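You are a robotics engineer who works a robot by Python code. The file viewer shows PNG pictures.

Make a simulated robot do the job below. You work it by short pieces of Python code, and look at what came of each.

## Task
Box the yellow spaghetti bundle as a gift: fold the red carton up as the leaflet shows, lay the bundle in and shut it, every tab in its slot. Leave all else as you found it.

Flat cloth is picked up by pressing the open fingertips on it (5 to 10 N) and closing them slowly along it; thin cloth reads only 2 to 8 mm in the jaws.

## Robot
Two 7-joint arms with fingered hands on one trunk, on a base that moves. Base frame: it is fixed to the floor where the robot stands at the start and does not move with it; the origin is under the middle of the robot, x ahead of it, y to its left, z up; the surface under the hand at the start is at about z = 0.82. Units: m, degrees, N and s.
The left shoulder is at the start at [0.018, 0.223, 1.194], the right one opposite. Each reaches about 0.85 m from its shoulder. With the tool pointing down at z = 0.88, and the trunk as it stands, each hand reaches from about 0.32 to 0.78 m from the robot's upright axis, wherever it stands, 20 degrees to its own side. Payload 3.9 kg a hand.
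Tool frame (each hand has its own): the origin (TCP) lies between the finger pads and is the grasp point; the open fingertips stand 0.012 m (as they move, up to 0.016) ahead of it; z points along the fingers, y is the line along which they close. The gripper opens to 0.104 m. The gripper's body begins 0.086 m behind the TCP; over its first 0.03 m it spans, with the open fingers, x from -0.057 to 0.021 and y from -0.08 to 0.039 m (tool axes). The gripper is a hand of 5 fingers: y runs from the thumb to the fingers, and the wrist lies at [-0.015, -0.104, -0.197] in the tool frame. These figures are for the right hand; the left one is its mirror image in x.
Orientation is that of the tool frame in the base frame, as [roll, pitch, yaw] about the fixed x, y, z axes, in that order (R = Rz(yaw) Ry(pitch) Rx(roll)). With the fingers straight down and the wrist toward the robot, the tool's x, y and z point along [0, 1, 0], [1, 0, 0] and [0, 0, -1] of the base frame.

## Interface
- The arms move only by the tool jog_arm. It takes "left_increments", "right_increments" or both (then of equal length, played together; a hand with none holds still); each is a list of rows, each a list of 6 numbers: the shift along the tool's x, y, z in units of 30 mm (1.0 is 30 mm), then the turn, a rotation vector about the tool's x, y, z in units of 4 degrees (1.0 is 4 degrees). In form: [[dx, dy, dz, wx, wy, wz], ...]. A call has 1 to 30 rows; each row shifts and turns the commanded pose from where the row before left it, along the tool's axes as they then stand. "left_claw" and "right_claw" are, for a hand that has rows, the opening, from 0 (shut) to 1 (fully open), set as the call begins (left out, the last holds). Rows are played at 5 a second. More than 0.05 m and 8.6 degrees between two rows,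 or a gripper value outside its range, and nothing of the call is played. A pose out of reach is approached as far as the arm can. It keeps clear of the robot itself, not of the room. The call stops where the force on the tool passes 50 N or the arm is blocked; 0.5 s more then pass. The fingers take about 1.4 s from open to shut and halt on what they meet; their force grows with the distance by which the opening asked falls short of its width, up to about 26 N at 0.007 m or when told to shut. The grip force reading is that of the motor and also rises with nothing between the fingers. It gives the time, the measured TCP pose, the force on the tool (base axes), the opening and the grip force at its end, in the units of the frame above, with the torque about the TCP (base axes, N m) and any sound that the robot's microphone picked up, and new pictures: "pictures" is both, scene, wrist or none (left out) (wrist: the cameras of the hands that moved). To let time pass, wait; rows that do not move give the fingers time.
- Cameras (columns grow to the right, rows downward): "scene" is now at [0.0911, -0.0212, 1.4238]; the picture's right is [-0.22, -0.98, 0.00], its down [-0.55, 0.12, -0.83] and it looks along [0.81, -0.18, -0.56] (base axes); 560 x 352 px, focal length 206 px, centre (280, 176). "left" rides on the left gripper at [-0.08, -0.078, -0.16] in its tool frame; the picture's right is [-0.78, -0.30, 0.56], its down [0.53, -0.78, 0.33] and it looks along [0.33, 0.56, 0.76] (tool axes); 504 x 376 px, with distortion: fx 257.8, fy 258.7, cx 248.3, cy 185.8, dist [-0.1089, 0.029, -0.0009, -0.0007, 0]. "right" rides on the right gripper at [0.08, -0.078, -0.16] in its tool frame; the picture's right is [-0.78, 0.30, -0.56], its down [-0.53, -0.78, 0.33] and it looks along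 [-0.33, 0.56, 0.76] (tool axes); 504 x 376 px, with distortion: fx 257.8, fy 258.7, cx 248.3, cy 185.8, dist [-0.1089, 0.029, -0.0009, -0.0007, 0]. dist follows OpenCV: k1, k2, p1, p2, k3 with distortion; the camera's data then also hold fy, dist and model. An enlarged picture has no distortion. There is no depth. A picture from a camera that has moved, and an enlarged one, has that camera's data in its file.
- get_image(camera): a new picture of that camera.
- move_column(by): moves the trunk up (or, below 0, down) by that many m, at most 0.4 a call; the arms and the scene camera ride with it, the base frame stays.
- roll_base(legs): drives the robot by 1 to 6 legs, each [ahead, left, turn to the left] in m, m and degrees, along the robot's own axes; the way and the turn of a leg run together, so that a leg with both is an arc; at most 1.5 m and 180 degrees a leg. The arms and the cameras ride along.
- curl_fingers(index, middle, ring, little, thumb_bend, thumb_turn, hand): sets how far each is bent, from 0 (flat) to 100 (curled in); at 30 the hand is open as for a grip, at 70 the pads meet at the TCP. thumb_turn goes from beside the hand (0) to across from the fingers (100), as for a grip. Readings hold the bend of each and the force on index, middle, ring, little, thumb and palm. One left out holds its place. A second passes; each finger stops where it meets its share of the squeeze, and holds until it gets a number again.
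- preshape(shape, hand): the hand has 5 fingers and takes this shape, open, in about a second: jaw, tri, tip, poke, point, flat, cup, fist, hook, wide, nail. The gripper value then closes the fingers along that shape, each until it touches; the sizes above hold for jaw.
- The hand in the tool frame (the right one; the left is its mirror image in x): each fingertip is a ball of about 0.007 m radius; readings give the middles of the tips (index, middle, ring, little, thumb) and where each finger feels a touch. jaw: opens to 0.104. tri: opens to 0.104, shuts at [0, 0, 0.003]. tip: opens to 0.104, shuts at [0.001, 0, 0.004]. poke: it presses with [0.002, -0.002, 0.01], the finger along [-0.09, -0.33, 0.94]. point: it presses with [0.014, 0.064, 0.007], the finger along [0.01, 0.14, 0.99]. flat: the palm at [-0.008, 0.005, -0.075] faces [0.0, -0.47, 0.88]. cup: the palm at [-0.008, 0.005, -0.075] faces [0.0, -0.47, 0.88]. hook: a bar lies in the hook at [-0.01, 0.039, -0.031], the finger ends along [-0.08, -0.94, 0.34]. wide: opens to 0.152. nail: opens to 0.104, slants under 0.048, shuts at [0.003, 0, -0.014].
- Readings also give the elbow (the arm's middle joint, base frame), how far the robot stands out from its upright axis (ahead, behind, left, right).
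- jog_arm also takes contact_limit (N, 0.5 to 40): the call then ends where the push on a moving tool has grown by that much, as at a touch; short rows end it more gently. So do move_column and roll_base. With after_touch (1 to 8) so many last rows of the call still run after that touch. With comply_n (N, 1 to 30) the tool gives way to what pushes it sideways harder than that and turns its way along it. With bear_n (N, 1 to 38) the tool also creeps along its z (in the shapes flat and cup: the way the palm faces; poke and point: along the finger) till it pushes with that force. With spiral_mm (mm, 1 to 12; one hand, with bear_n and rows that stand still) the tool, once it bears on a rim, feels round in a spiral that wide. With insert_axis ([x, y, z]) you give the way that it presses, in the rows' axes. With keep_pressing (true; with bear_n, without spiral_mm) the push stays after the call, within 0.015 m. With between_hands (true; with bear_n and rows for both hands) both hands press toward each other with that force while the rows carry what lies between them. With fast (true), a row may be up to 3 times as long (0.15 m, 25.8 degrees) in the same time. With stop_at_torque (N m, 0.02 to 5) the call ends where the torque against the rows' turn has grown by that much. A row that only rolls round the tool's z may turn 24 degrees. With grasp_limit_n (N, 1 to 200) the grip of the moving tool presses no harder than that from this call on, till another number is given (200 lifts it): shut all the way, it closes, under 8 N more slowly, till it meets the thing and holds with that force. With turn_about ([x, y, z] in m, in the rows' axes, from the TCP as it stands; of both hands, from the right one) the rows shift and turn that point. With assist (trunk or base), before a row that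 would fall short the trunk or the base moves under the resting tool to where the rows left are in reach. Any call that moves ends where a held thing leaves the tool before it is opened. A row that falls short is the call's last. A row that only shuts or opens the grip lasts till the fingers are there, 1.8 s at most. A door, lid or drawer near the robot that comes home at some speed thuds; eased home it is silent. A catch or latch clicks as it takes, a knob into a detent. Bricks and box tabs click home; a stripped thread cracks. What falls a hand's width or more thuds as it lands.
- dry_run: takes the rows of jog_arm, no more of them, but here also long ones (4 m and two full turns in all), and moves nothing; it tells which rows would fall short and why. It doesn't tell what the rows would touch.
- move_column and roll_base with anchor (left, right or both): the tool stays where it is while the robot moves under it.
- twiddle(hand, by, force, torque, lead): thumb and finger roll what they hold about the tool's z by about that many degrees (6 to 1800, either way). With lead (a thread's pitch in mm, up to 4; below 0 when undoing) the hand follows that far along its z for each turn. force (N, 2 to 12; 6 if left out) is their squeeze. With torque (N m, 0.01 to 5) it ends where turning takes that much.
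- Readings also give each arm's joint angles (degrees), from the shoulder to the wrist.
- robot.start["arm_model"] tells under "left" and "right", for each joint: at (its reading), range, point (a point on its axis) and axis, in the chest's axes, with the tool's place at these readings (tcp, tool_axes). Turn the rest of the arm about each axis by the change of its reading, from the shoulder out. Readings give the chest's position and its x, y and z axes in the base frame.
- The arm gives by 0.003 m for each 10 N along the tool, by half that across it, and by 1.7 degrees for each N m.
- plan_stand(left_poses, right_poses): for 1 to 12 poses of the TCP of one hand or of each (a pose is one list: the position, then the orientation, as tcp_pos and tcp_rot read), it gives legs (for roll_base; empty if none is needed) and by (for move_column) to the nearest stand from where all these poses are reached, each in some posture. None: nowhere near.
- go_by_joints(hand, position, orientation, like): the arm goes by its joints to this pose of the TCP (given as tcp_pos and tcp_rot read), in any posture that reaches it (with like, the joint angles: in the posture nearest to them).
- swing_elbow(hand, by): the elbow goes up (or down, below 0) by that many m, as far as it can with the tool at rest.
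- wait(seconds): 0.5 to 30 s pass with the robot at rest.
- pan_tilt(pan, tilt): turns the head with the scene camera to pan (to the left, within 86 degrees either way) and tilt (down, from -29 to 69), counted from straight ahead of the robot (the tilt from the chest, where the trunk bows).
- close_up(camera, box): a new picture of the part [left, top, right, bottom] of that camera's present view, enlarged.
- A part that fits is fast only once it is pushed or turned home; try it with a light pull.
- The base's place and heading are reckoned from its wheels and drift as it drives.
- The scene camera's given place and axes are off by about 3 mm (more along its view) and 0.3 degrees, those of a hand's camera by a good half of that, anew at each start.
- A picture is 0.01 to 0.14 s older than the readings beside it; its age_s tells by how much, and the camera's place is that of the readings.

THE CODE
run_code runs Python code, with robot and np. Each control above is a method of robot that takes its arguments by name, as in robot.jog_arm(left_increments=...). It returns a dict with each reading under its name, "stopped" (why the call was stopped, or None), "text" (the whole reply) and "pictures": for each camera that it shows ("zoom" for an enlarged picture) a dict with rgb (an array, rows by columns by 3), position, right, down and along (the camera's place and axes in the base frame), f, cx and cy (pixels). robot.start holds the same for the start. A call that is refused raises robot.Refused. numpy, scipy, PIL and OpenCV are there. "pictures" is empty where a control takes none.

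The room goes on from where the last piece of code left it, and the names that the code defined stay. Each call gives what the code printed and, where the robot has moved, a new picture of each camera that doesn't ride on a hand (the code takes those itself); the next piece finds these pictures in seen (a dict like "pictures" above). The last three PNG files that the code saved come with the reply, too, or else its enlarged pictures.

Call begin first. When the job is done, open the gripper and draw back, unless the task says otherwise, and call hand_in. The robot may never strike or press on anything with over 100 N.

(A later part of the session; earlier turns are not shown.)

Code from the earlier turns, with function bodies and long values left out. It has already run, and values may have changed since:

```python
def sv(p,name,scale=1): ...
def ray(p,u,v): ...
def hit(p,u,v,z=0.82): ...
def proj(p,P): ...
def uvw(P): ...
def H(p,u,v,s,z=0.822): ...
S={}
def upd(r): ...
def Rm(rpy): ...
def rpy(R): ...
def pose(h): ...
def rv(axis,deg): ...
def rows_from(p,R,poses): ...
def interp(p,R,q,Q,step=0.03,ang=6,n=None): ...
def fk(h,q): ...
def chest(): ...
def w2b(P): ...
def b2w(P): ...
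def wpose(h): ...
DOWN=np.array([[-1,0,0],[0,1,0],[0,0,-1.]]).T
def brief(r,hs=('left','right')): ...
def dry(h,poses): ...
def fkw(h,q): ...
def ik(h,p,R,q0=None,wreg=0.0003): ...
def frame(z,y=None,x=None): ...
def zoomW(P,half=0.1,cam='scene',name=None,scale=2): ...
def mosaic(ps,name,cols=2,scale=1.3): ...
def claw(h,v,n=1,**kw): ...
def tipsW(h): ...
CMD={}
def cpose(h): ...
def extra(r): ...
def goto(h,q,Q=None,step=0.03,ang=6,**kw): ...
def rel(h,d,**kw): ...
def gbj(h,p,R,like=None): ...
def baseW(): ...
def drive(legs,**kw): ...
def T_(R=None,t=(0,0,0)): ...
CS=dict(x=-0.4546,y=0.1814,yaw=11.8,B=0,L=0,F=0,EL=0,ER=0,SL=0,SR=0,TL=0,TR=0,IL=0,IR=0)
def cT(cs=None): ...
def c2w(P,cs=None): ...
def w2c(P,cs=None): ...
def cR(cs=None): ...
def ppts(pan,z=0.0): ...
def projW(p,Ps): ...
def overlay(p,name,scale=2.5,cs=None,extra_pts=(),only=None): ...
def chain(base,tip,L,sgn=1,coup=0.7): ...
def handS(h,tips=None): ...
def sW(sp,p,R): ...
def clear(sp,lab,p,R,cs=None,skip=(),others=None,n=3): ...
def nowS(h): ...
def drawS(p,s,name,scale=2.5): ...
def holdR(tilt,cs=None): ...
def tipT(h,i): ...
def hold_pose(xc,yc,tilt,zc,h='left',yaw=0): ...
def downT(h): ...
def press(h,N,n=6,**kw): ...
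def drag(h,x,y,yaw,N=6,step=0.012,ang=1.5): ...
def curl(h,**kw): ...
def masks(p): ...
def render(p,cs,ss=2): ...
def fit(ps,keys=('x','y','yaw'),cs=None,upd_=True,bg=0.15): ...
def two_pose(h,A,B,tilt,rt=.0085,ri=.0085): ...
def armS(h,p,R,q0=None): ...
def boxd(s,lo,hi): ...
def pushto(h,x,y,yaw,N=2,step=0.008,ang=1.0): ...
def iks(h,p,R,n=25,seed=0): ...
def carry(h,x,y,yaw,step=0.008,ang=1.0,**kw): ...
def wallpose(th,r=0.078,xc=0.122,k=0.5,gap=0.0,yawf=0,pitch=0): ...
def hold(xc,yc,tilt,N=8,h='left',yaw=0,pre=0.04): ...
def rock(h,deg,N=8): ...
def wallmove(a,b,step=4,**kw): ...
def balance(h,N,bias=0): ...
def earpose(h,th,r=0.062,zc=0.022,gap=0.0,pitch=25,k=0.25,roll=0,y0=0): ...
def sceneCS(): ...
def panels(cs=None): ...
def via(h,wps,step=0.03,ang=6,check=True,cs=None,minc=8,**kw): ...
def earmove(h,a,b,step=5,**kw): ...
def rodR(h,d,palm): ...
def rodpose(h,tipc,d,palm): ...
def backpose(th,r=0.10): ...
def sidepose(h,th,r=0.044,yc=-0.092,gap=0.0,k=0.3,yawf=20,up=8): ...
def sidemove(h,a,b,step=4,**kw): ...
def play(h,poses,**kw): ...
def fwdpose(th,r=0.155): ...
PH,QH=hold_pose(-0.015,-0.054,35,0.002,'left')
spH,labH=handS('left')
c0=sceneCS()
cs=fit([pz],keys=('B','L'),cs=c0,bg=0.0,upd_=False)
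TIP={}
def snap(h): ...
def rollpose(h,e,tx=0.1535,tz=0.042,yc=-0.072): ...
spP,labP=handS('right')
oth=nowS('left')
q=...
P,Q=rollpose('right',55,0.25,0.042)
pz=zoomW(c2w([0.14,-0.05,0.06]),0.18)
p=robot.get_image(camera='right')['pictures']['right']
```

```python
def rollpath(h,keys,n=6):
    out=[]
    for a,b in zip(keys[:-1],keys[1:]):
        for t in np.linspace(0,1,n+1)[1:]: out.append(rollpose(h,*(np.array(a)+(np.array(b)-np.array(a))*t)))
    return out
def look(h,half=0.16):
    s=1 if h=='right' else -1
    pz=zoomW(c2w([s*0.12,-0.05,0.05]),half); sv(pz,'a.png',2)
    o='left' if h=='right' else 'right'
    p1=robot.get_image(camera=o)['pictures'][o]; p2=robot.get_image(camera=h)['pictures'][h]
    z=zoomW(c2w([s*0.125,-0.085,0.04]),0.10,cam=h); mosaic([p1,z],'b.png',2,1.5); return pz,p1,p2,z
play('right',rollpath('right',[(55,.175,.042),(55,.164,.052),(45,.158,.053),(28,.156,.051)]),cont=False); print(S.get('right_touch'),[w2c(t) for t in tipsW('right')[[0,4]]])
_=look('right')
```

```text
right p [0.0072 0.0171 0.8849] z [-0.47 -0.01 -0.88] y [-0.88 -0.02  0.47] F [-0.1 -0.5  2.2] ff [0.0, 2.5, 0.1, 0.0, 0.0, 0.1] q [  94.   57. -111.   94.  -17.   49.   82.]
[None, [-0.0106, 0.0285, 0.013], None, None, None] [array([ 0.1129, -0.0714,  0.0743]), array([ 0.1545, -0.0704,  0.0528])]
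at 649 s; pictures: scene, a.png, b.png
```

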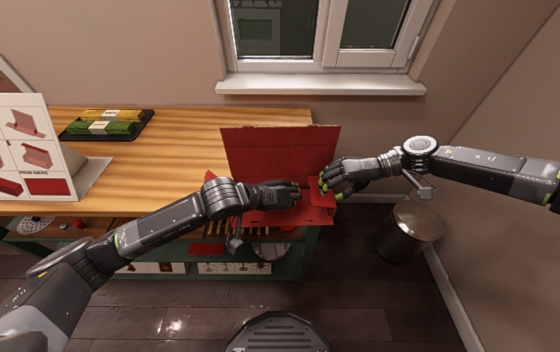

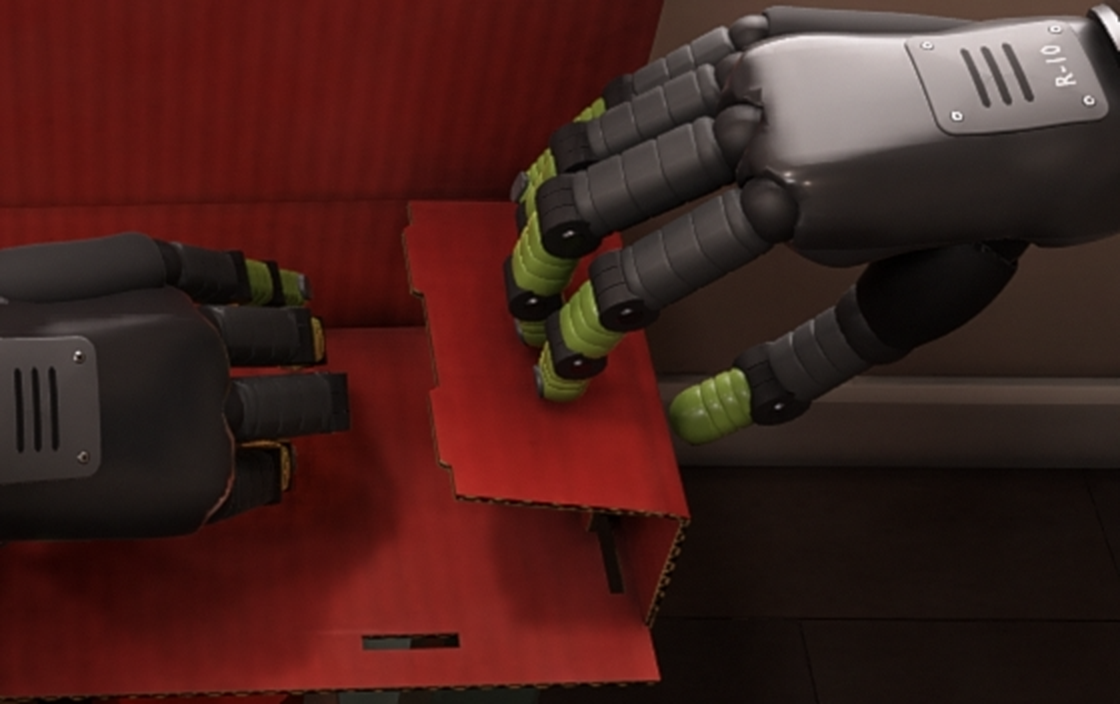

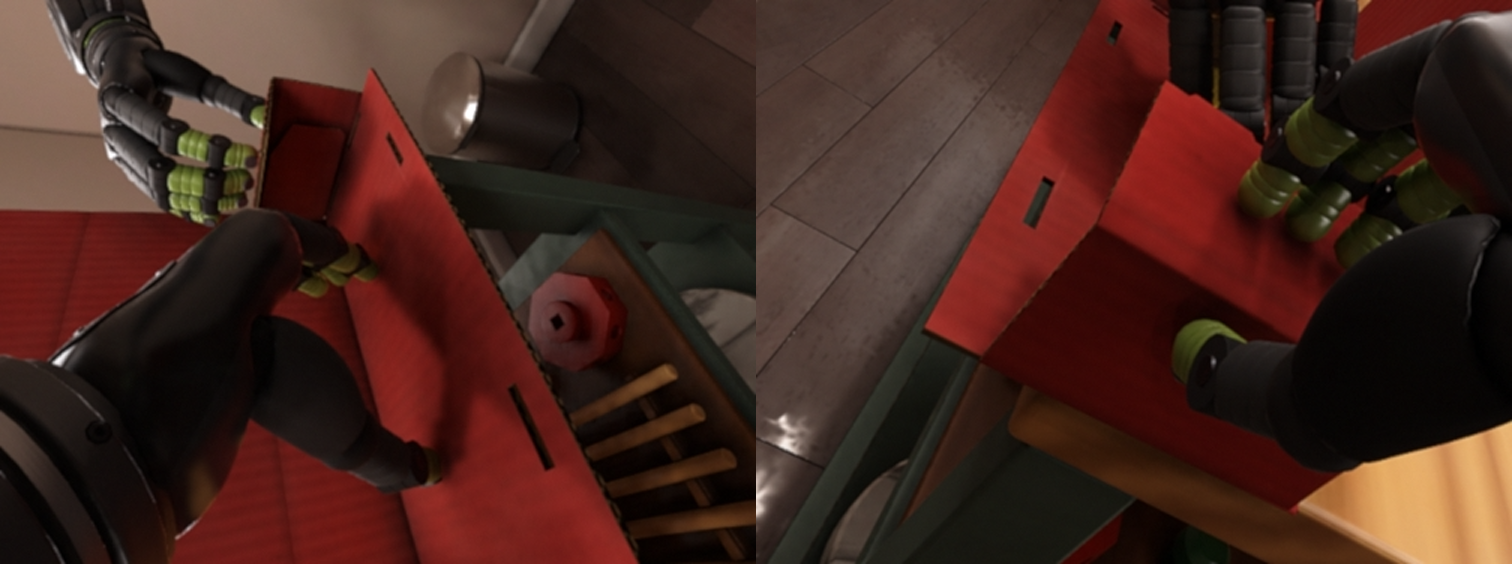

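```python
play('right',rollpath('right',[(28,.156,.051),(14,.158,.048)],n=8),cont=False,contact_limit=6); print(S.get('right_touch'),[w2c(t) for t in tipsW('right')[[0,4]]])
_=look('right',0.12)
```

```text
right p [0.009  0.0179 0.8772] z [-0.24 -0.01 -0.97] y [-0.97 -0.02  0.24] F [0.2 0.6 1.4] ff [1.9, 0.0, 0.0, 0.1, 0.0, 0.0] q [ 104.   52. -120.   98.  -30.   44.   98.]
[[0.0068, 0.0257, 0.011], None, None, None, None] [array([ 0.1129, -0.0711,  0.059 ]), array([ 0.1587, -0.0704,  0.0485])]
at 654 s; pictures: scene, a.png, b.png
```

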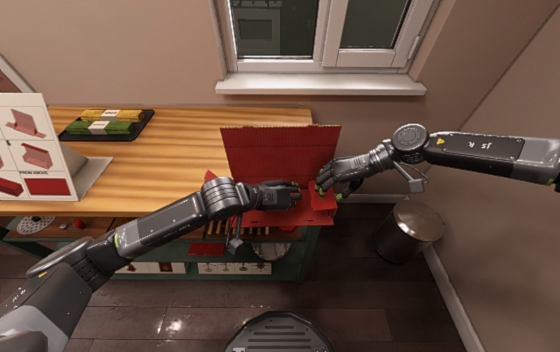

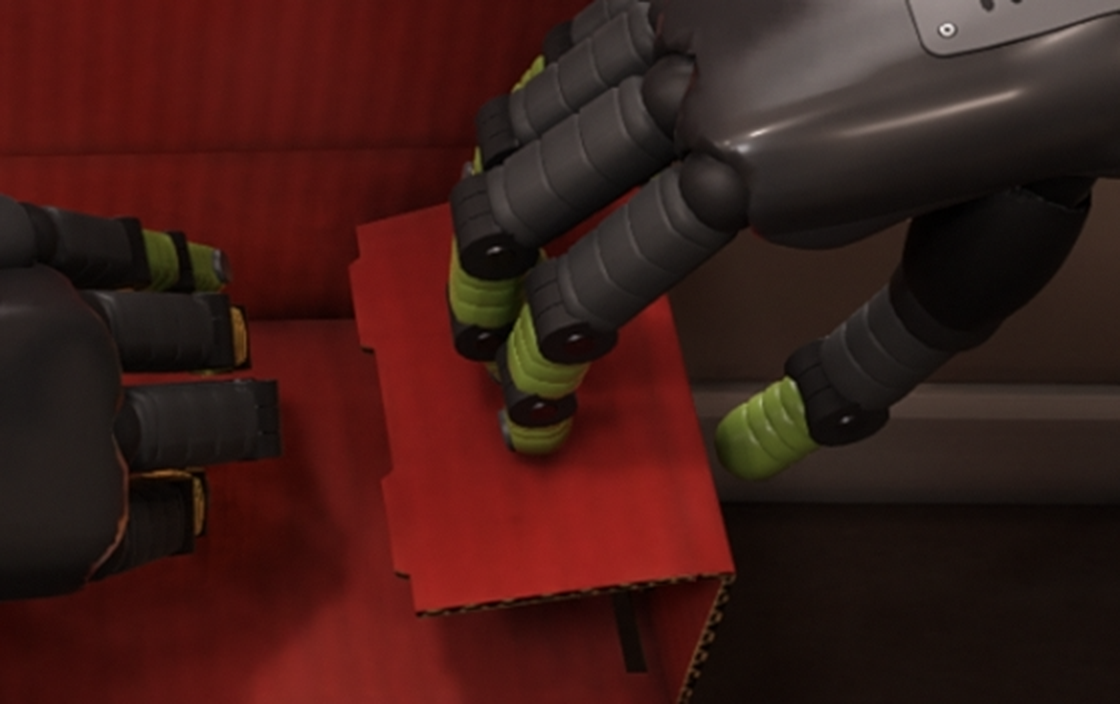

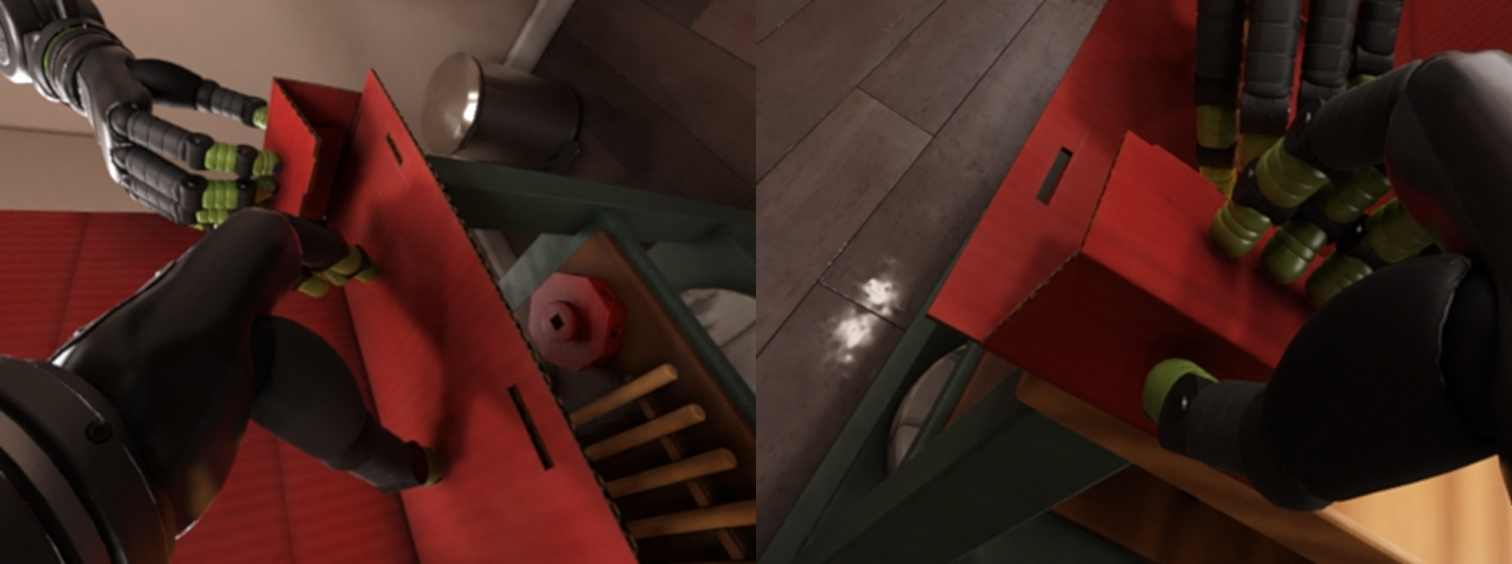

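```python
play('right',rollpath('right',[(14,.158,.048),(0,.157,.041)],n=8),cont=False,contact_limit=8); print(S.get('right_touch'),[w2c(t) for t in tipsW('right')[[0,4]]])
_=look('right',0.12)
```

```text
right p [0.0054 0.0177 0.865 ] z [-0. -0. -1.] y [-1.   -0.02  0.  ] F [-2.3 -1.8  2.6] ff [2.7, 0.3, 0.1, 0.0, 0.0, 0.0] q [ 114.   44. -129.  101.  -42.   40.  114.]
[[0.0052, 0.0238, 0.0084], None, None, None, None] [array([ 0.1104, -0.07  ,  0.0404]), array([ 0.1566, -0.0704,  0.0409])]
at 659 s; pictures: scene, a.png, b.png
```

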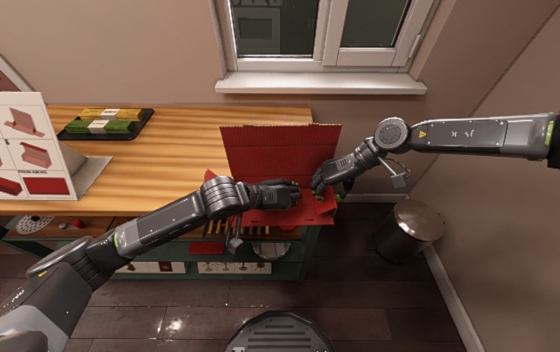

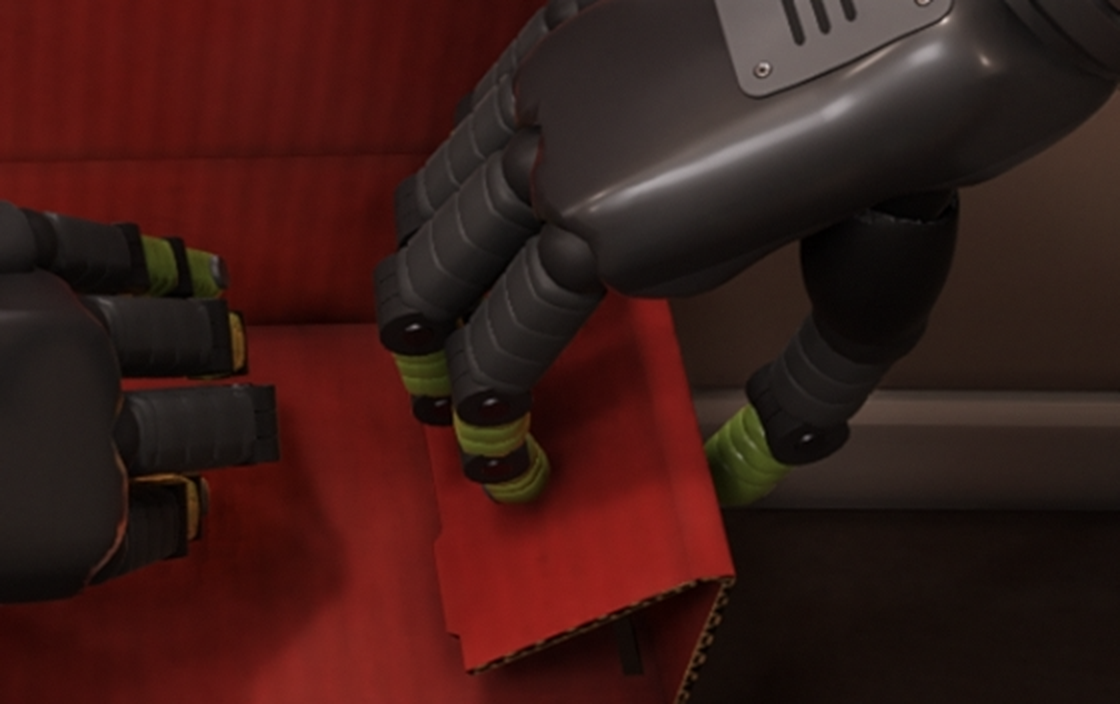

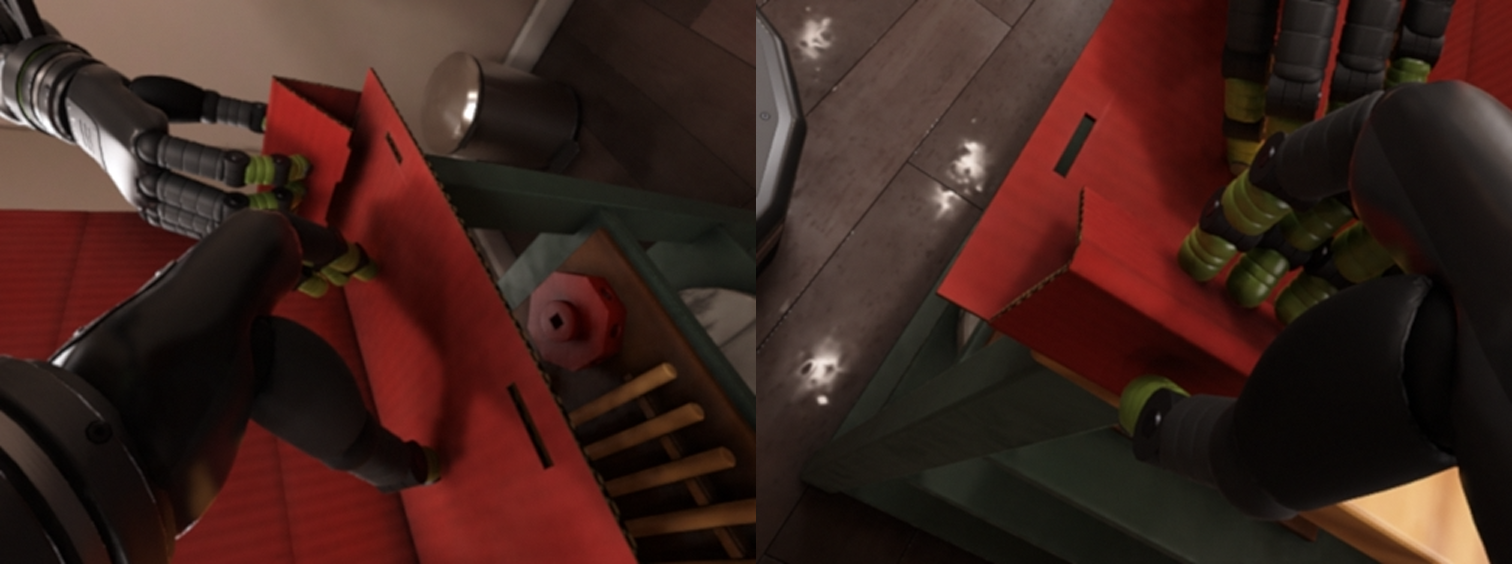

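```python
play('right',rollpath('right',[(0,.157,.041),(0,.1545,.034)],n=5),cont=False,contact_limit=8); print(S.get('right_touch'),[w2c(t) for t in tipsW('right')[[0,4]]])
r=curl('right',index=60,middle=60,ring=60); print(S.get('right_touch'),[w2c(t) for t in tipsW('right')[[0,1,4]]]); brief(r,('right',))
_=look('right',0.12)
```

```text
right p [0.0022 0.0191 0.858 ] z [-0. -0. -1.] y [-1.   -0.02  0.  ] F [-0.8 -1.2  1.2] ff [2.1, 0.0, 0.1, 0.0, 0.0, 0.1] q [ 112.   44. -129.  101.  -42.   40.  113.]
[[0.0057, 0.0242, 0.0082], None, None, None, None] [array([ 0.1069, -0.0701,  0.0339]), array([ 0.1535, -0.069 ,  0.0339])]
right fingers [58.0, 57.0, 62.0, 48.0, 60.0, 98.0] [[0.0068, 0.0217, 0.0053], [-0.0098, 0.0231, 0.0051], [-0.0278, 0.0184, 0.0001], [-0.0434, 0.0398, -0.0111], [0.0053, -0.0193, 0.0038]] [1.4, 0.4, 0.7, 0.0, 0.1, 0.1]
[[0.0067, 0.0161, 0.0087], [-0.0099, 0.0171, 0.0083], [-0.0279, 0.0143, 0.0033], None, None] [array([ 0.1121, -0.0701,  0.0322]), array([ 0.1107, -0.0535,  0.0324]), array([ 0.1531, -0.0686,  0.0337])]
right p [0.0018 0.0194 0.8578] z [-0. -0. -1.] y [-1.   -0.02  0.  ] F [-2.7 -0.3  0.5] ff [1.4, 0.4, 0.7, 0.0, 0.1, 0.1] q [ 112.   44. -129.  101.  -42.   40.  113.]
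at 666 s; pictures: scene, a.png, b.png
```

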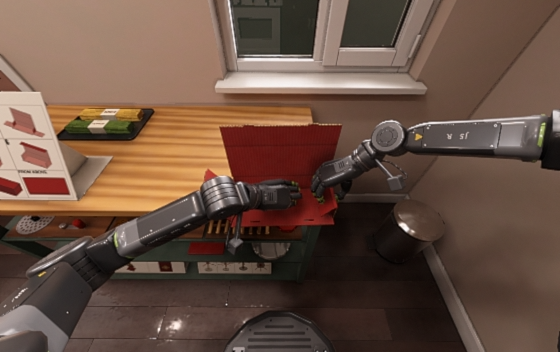

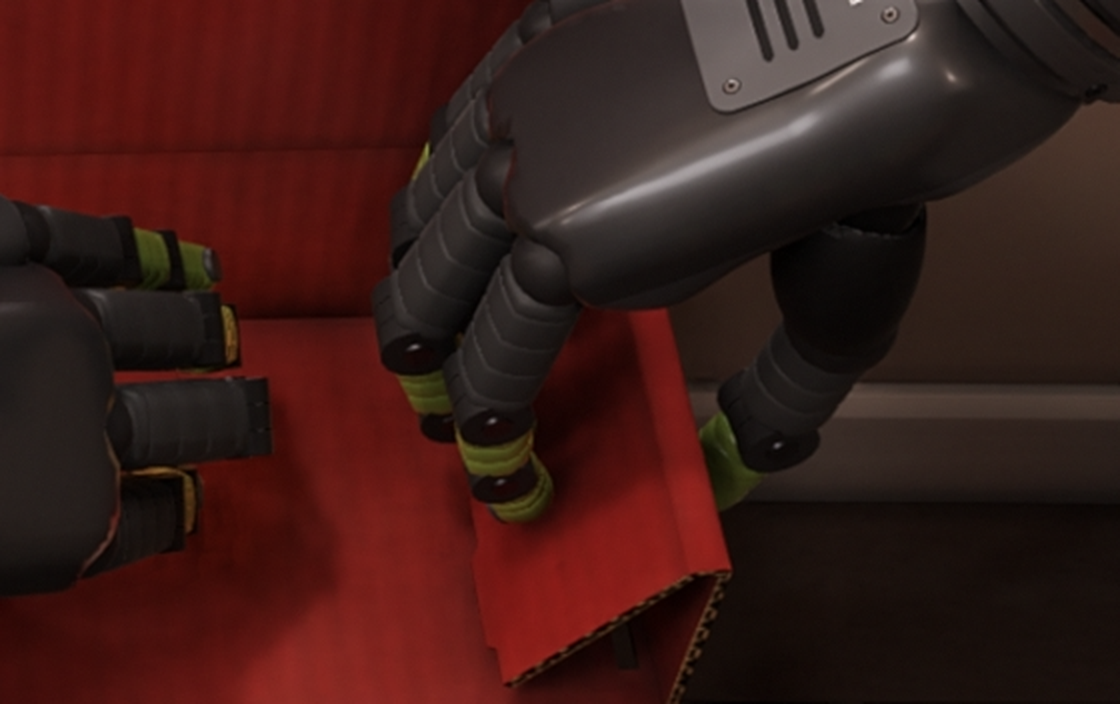

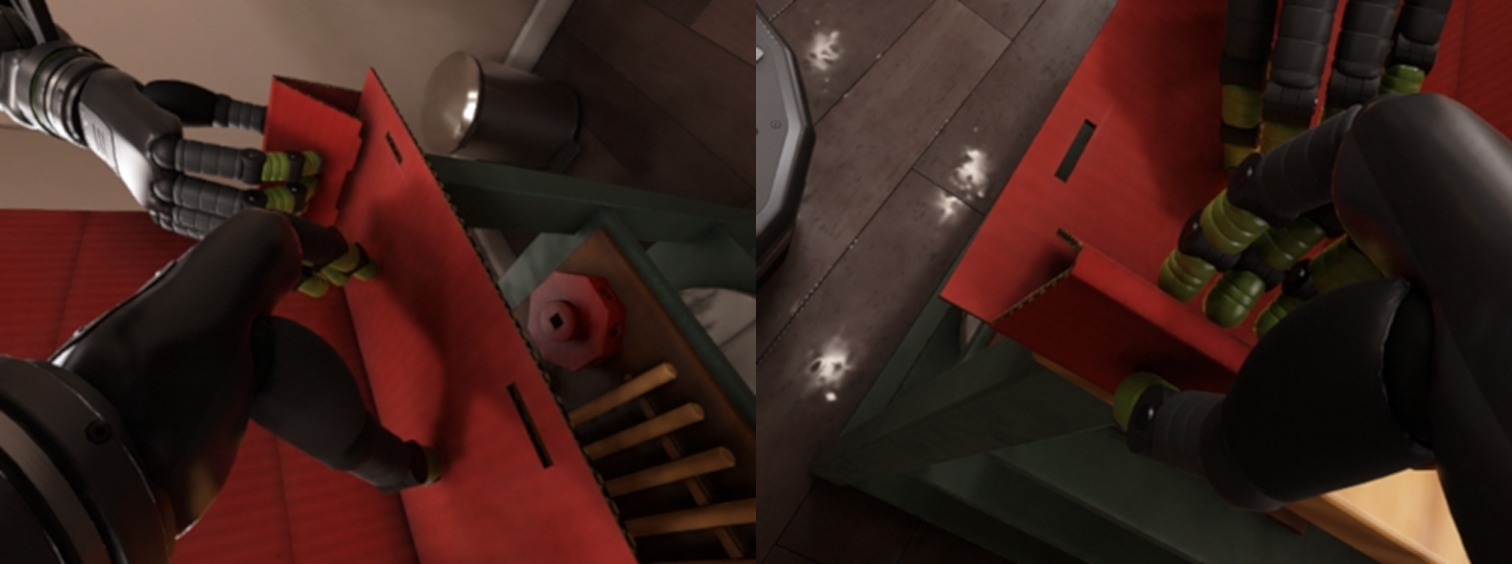

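```python
r=curl('right',index=67,middle=67,ring=65); print(S.get('right_touch'),[w2c(t) for t in tipsW('right')[[0,1,4]]]); brief(r,('right',))
print([l for l in r['text'].split('\n') if not l.startswith(('left_','right_'))])
_=look('right',0.12)
```

```text
right fingers [62.0, 61.0, 65.0, 48.0, 62.0, 98.0] [[0.0051, 0.016, 0.0049], [-0.0111, 0.0166, 0.0051], [-0.0276, 0.0144, -0.0003], [-0.0434, 0.0398, -0.0111], [0.0053, -0.0193, 0.0038]] [0.7, 0.5, 0.9, 0.1, 0.2, 0.1]
[[0.0045, 0.0106, 0.0074], [-0.0127, 0.0107, 0.0081], [-0.0279, 0.0087, 0.0028], None, None] [array([ 0.1177, -0.0688,  0.0324]), array([ 0.1171, -0.0526,  0.0322]), array([ 0.153 , -0.069 ,  0.0335])]
right p [0.0017 0.0191 0.8576] z [ 0. -0. -1.] y [-1.   -0.02  0.  ] F [-2.8 -1.   0.5] ff [0.7, 0.5, 0.9, 0.1, 0.2, 0.1] q [ 112.   44. -129.  101.  -42.   40.  113.]
['t: 668.8', 'trunk travel left (down, up): [-0.248, 0.144]', 'robot x, y, heading: [1.1008, -1.0877, 70.5]', 'stands out: [0.514, 0.396, 0.462, 0.518]', 'chest position: [1.1006, -1.0985, 1.1307]', 'chest axes: [[0.3337, 0.9395, -0.0768], [-0.9423, 0.3347, 0.0002], [0.0259, 0.0723, 0.997]]', 'head pan, tilt: [-0.1, 45.0]']
at 670 s; pictures: scene, a.png, b.png
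```

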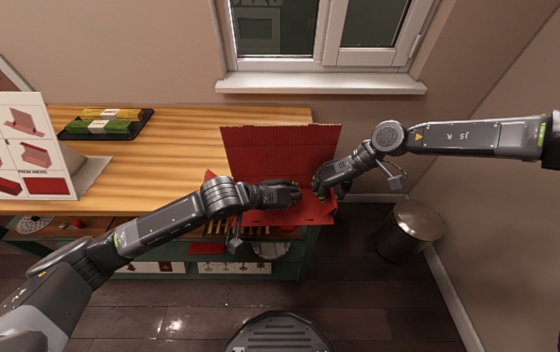

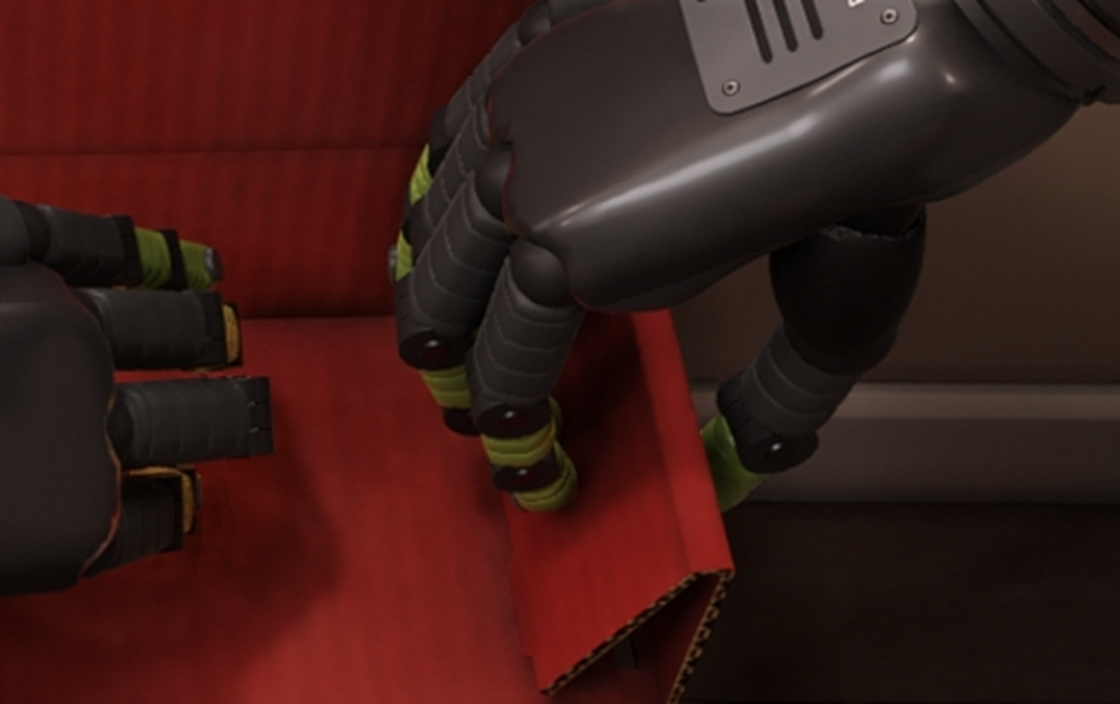

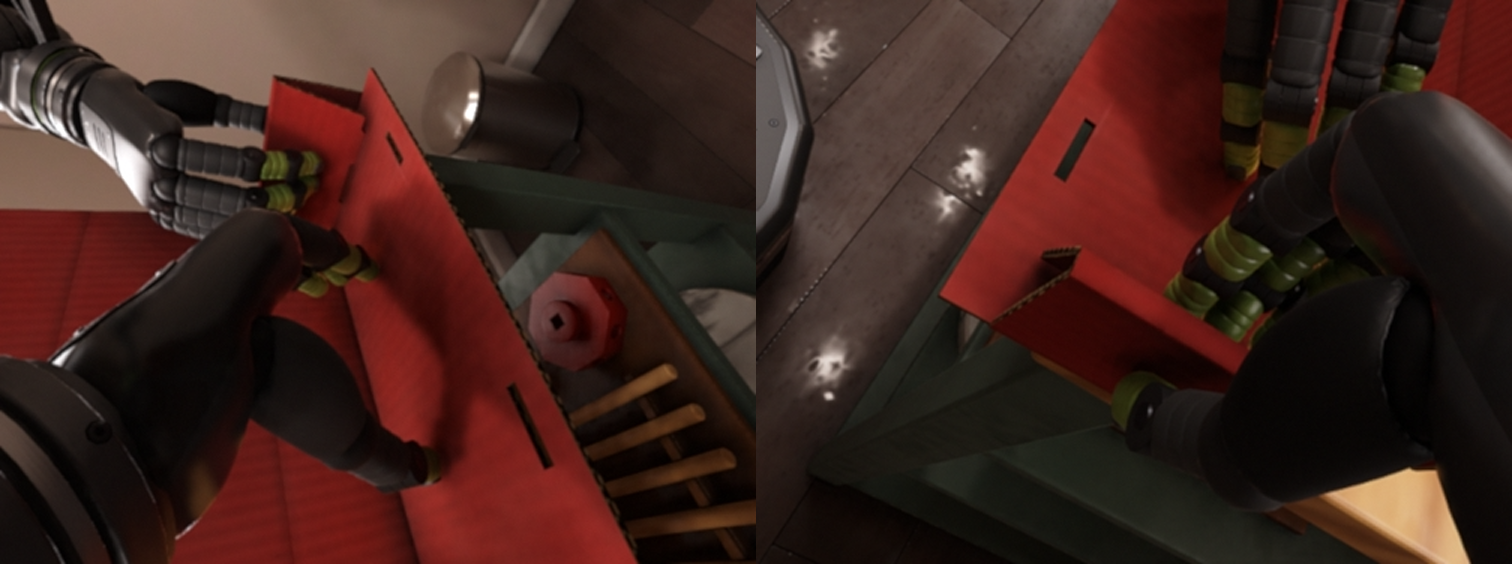

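```python
def other_lines(r): print([l for l in r['text'].split('\n') if not l.startswith(('left_','right_','t:','trunk','robot x','stands','chest','head'))])
r=curl('right',index=76,middle=76,ring=72); print(S.get('right_touch'),[w2c(t) for t in tipsW('right')[[0,1,4]]]); brief(r,('right',)); other_lines(r)
r=upd(robot.wait(seconds=1)); print([w2c(t) for t in tipsW('right')[[0,1,4]]]); brief(r); other_lines(r)
_=look('right',0.12)
```

```text
right fingers [65.0, 64.0, 70.0, 48.0, 61.0, 100.0] [[0.0051, 0.0121, 0.0049], [-0.0116, 0.0123, 0.0059], [-0.0274, 0.0092, -0.0012], [-0.0434, 0.0398, -0.0111], [0.003, -0.0196, 0.0031]] [2.5, 1.7, 3.3, 0.1, 1.9, 0.0]
[[0.0045, 0.0072, 0.0069], [-0.0125, 0.0077, 0.007], [-0.0274, 0.0048, 0.0001], None, [0.0036, -0.0124, 0.0029]] [array([ 0.1208, -0.0679,  0.0316]), array([ 0.1205, -0.0512,  0.0306]), array([ 0.1525, -0.0657,  0.0334])]
right p [0.0009 0.02   0.8568] z [-0. -0. -1.] y [-1.   -0.03  0.  ] F [-6.2  0.5  0.2] ff [2.5, 1.7, 3.3, 0.1, 1.9, 0.0] q [ 112.   44. -129.  100.  -42.   40.  113.]
[]
[array([ 0.1208, -0.0679,  0.0316]), array([ 0.1205, -0.0512,  0.0306]), array([ 0.1525, -0.0657,  0.0334])]
left p [-0.1448  0.0274  0.8348] z [ 0.02  0.58 -0.82] y [1.   0.02 0.04] F [ 1.7 -1.4 13.6] ff [8.3, 0.0, 0.0, 0.0, 5.3, 0.0] q [ 47.  33. -61. 119.  38. -58. -27.]
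right p [0.0009 0.02   0.8568] z [-0. -0. -1.] y [-1.   -0.03  0.  ] F [-6.4  0.3  0.2] ff [2.3, 1.8, 3.3, 0.1, 1.9, 0.0] q [ 112.   44. -129.  100.  -42.   40.  113.]
[]
at 676 s; pictures: scene, a.png, b.png
```

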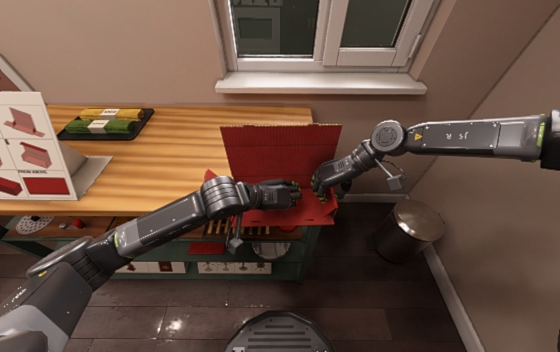

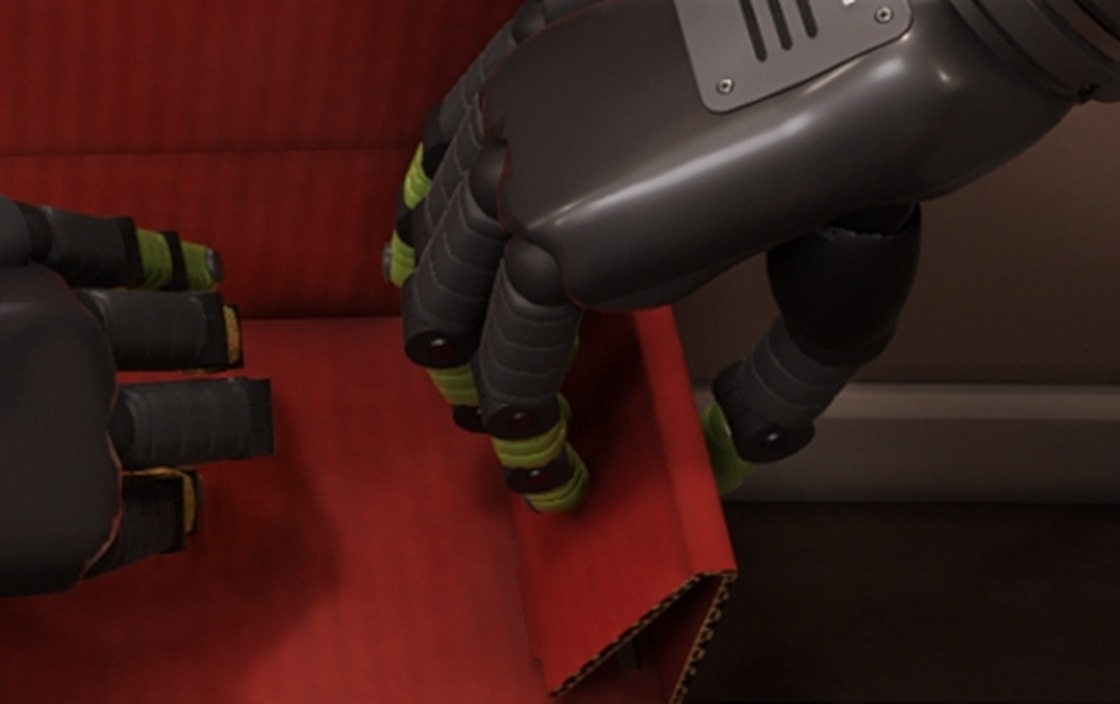

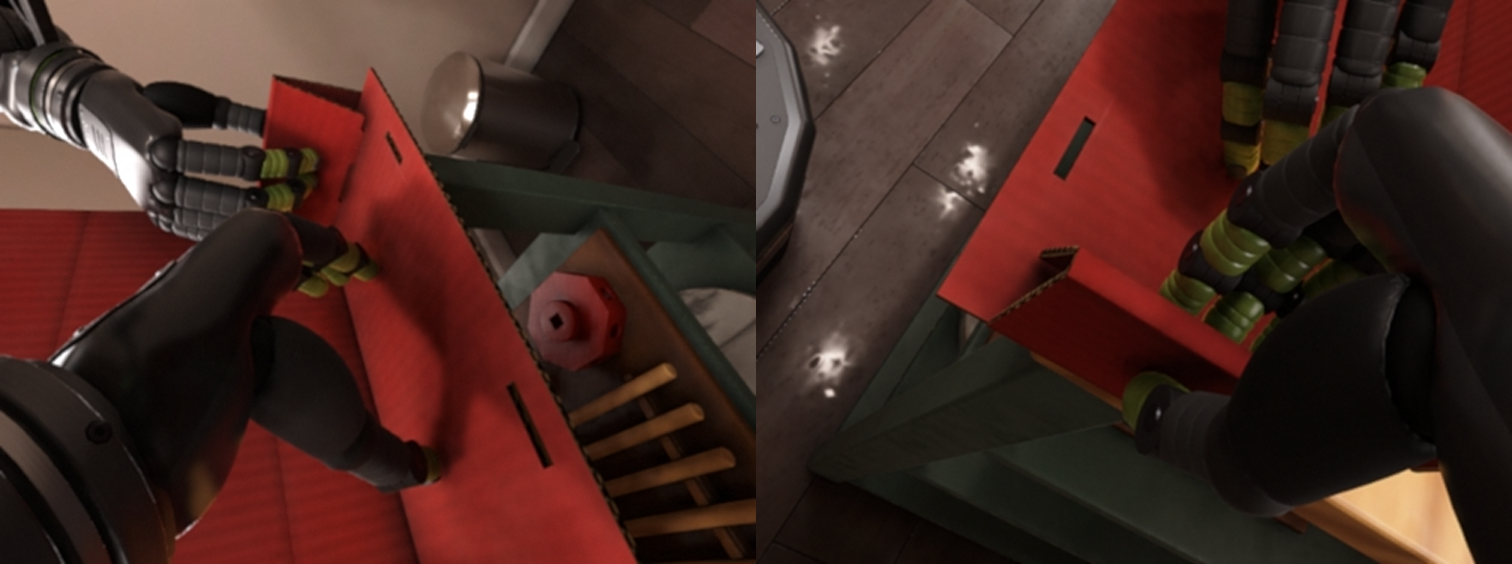

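```python
curl('right',index=64,middle=64,ring=64)
CMD.pop('right',None)
rel('right',cR()@np.array([0.0,0,-0.008]),step=0.002,cont=False); print([w2c(t) for t in tipsW('right')[[0,1,4]]])
r=rel('right',cR()@np.array([0.003,0,0.0]),step=0.0006,claw=0.0,grasp_limit_n=18,cont=False); other_lines(r)
r=upd(robot.wait(seconds=1)); print(S['right_finger_gap'],[w2c(t) for t in tipsW('right')[[0,1,4]]]); brief(r); other_lines(r)
_=look('right',0.14)
```

```text
right fingers [63.0, 64.0, 64.0, 48.0, 61.0, 100.0] [[0.0048, 0.0138, 0.0054], [-0.011, 0.0149, 0.0038], [-0.0277, 0.0166, -0.0018], [-0.0434, 0.0398, -0.0111], [0.0004, -0.0181, 0.0027]] [2.9, 0.0, 0.1, 0.0, 0.1, 0.0]
right p [0.0009 0.0178 0.8529] z [-0. -0. -1.] y [-1.   -0.02  0.  ] F [-3.8 -1.   5.5] ff [5.2, 1.7, 0.0, 0.0, 2.0, 0.1] q [ 112.   44. -129.  100.  -42.   39.  113.]
[array([ 0.119 , -0.0698,  0.0272]), array([ 0.1175, -0.0537,  0.0287]), array([ 0.1512, -0.0658,  0.0295])]
right p [0.0038 0.0186 0.8519] z [-0.01  0.   -1.  ] y [-1.   -0.03  0.01] F [-5.7 -0.4  3.1] ff [12.4, 4.0, 4.0, 1.0, 14.7, 0.1] q [ 112.   44. -129.  100.  -42.   39.  112.]
["right joints allow a turn about the tool's z of: [20.0, -310.0]"]
0.0133 [array([ 0.1244, -0.0696,  0.0275]), array([ 0.1234, -0.0537,  0.0283]), array([ 0.1514, -0.0648,  0.0295])]
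left p [-0.1448  0.0273  0.8348] z [ 0.02  0.58 -0.81] y [1.   0.02 0.05] F [ 2.  -0.6 13.3] ff [8.0, 0.0, 0.0, 0.1, 5.4, 0.0] q [ 47.  33. -61. 119.  38. -58. -27.]
right p [0.0041 0.0186 0.8517] z [-0.01 -0.   -1.  ] y [-1.   -0.03  0.01] F [-5.2  0.4  4.8] ff [11.8, 3.4, 4.0, 0.9, 13.9, 0.1] q [ 112.   44. -129.  100.  -42.   39.  112.]
[]
at 685 s; pictures: scene, a.png, b.png
```

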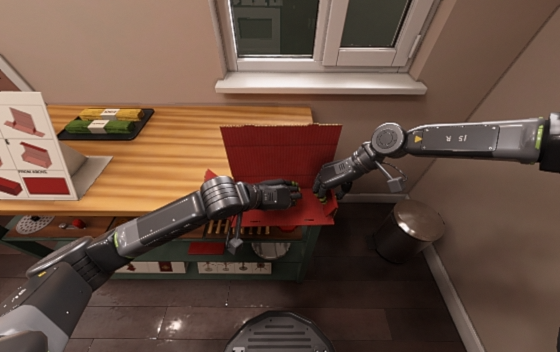

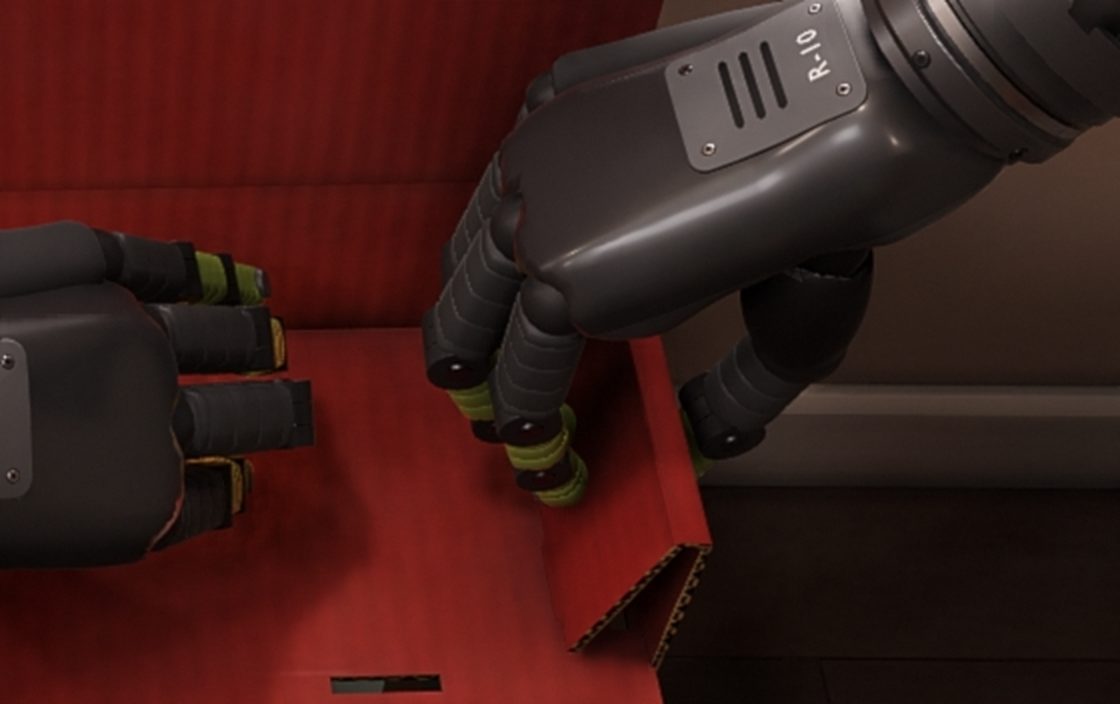

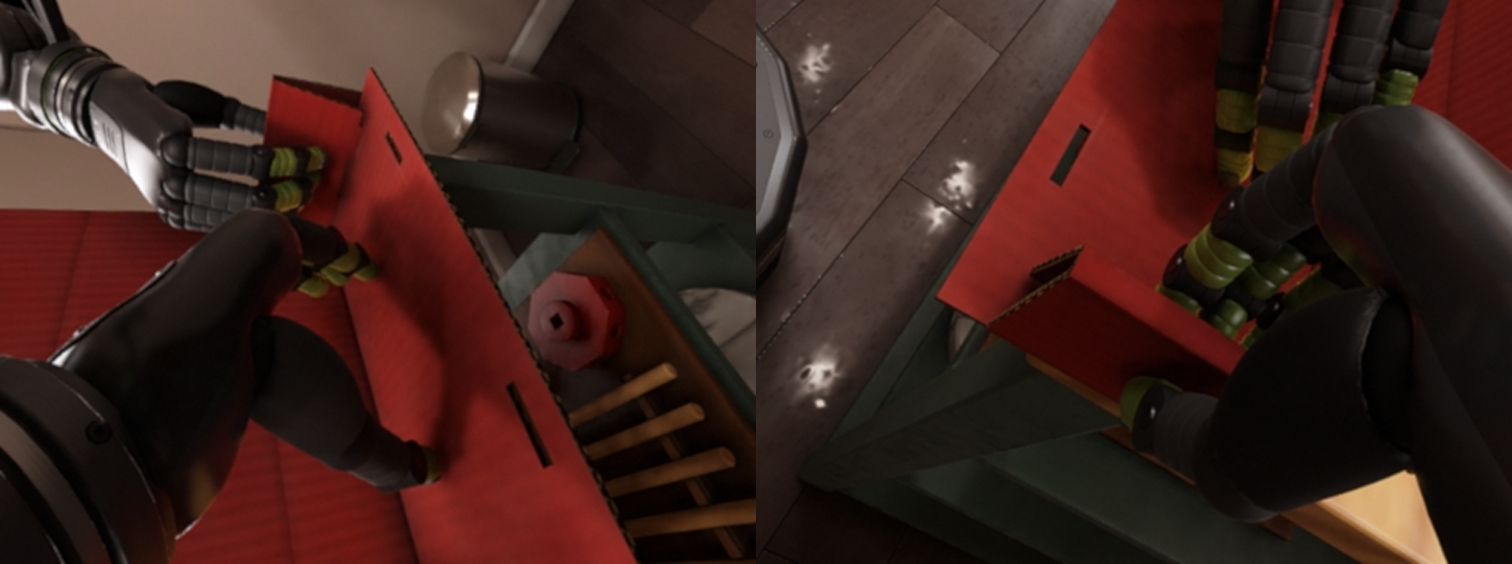

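```python
r=rel('right',cR()@np.array([0.0,0,0.004]),step=0.0008,cont=False); other_lines(r)
r=upd(robot.wait(seconds=1)); print(S['right_finger_gap'],[w2c(t) for t in tipsW('right')[[0,1,4]]]); brief(r); other_lines(r)
_=look('right',0.14)
```

```text
right p [0.0041 0.0194 0.8525] z [-0. -0. -1.] y [-1.   -0.03  0.  ] F [-4.6  2.8 -1. ] ff [11.2, 3.0, 1.5, 1.9, 13.5, 0.0] q [ 112.   44. -129.  100.  -42.   40.  113.]
["right joints allow a turn about the tool's z of: [20.0, -310.0]"]
0.0083 [array([ 0.1262, -0.0699,  0.0278]), array([ 0.1263, -0.0527,  0.0284]), array([ 0.15  , -0.0643,  0.0303])]
left p [-0.145   0.0275  0.8347] z [ 0.02  0.58 -0.81] y [1.   0.02 0.04] F [ 0.1 -0.8 13.9] ff [8.0, 0.1, 0.0, 0.1, 6.2, 0.1] q [ 47.  33. -61. 119.  38. -58. -27.]
right p [0.0043 0.0194 0.8525] z [-0. -0. -1.] y [-1.   -0.03  0.  ] F [-2.9  1.3 -1.6] ff [10.8, 2.7, 1.3, 1.9, 13.2, 0.0] q [ 112.   44. -129.  100.  -42.   39.  113.]
[]
at 691 s; pictures: scene, a.png, b.png
```

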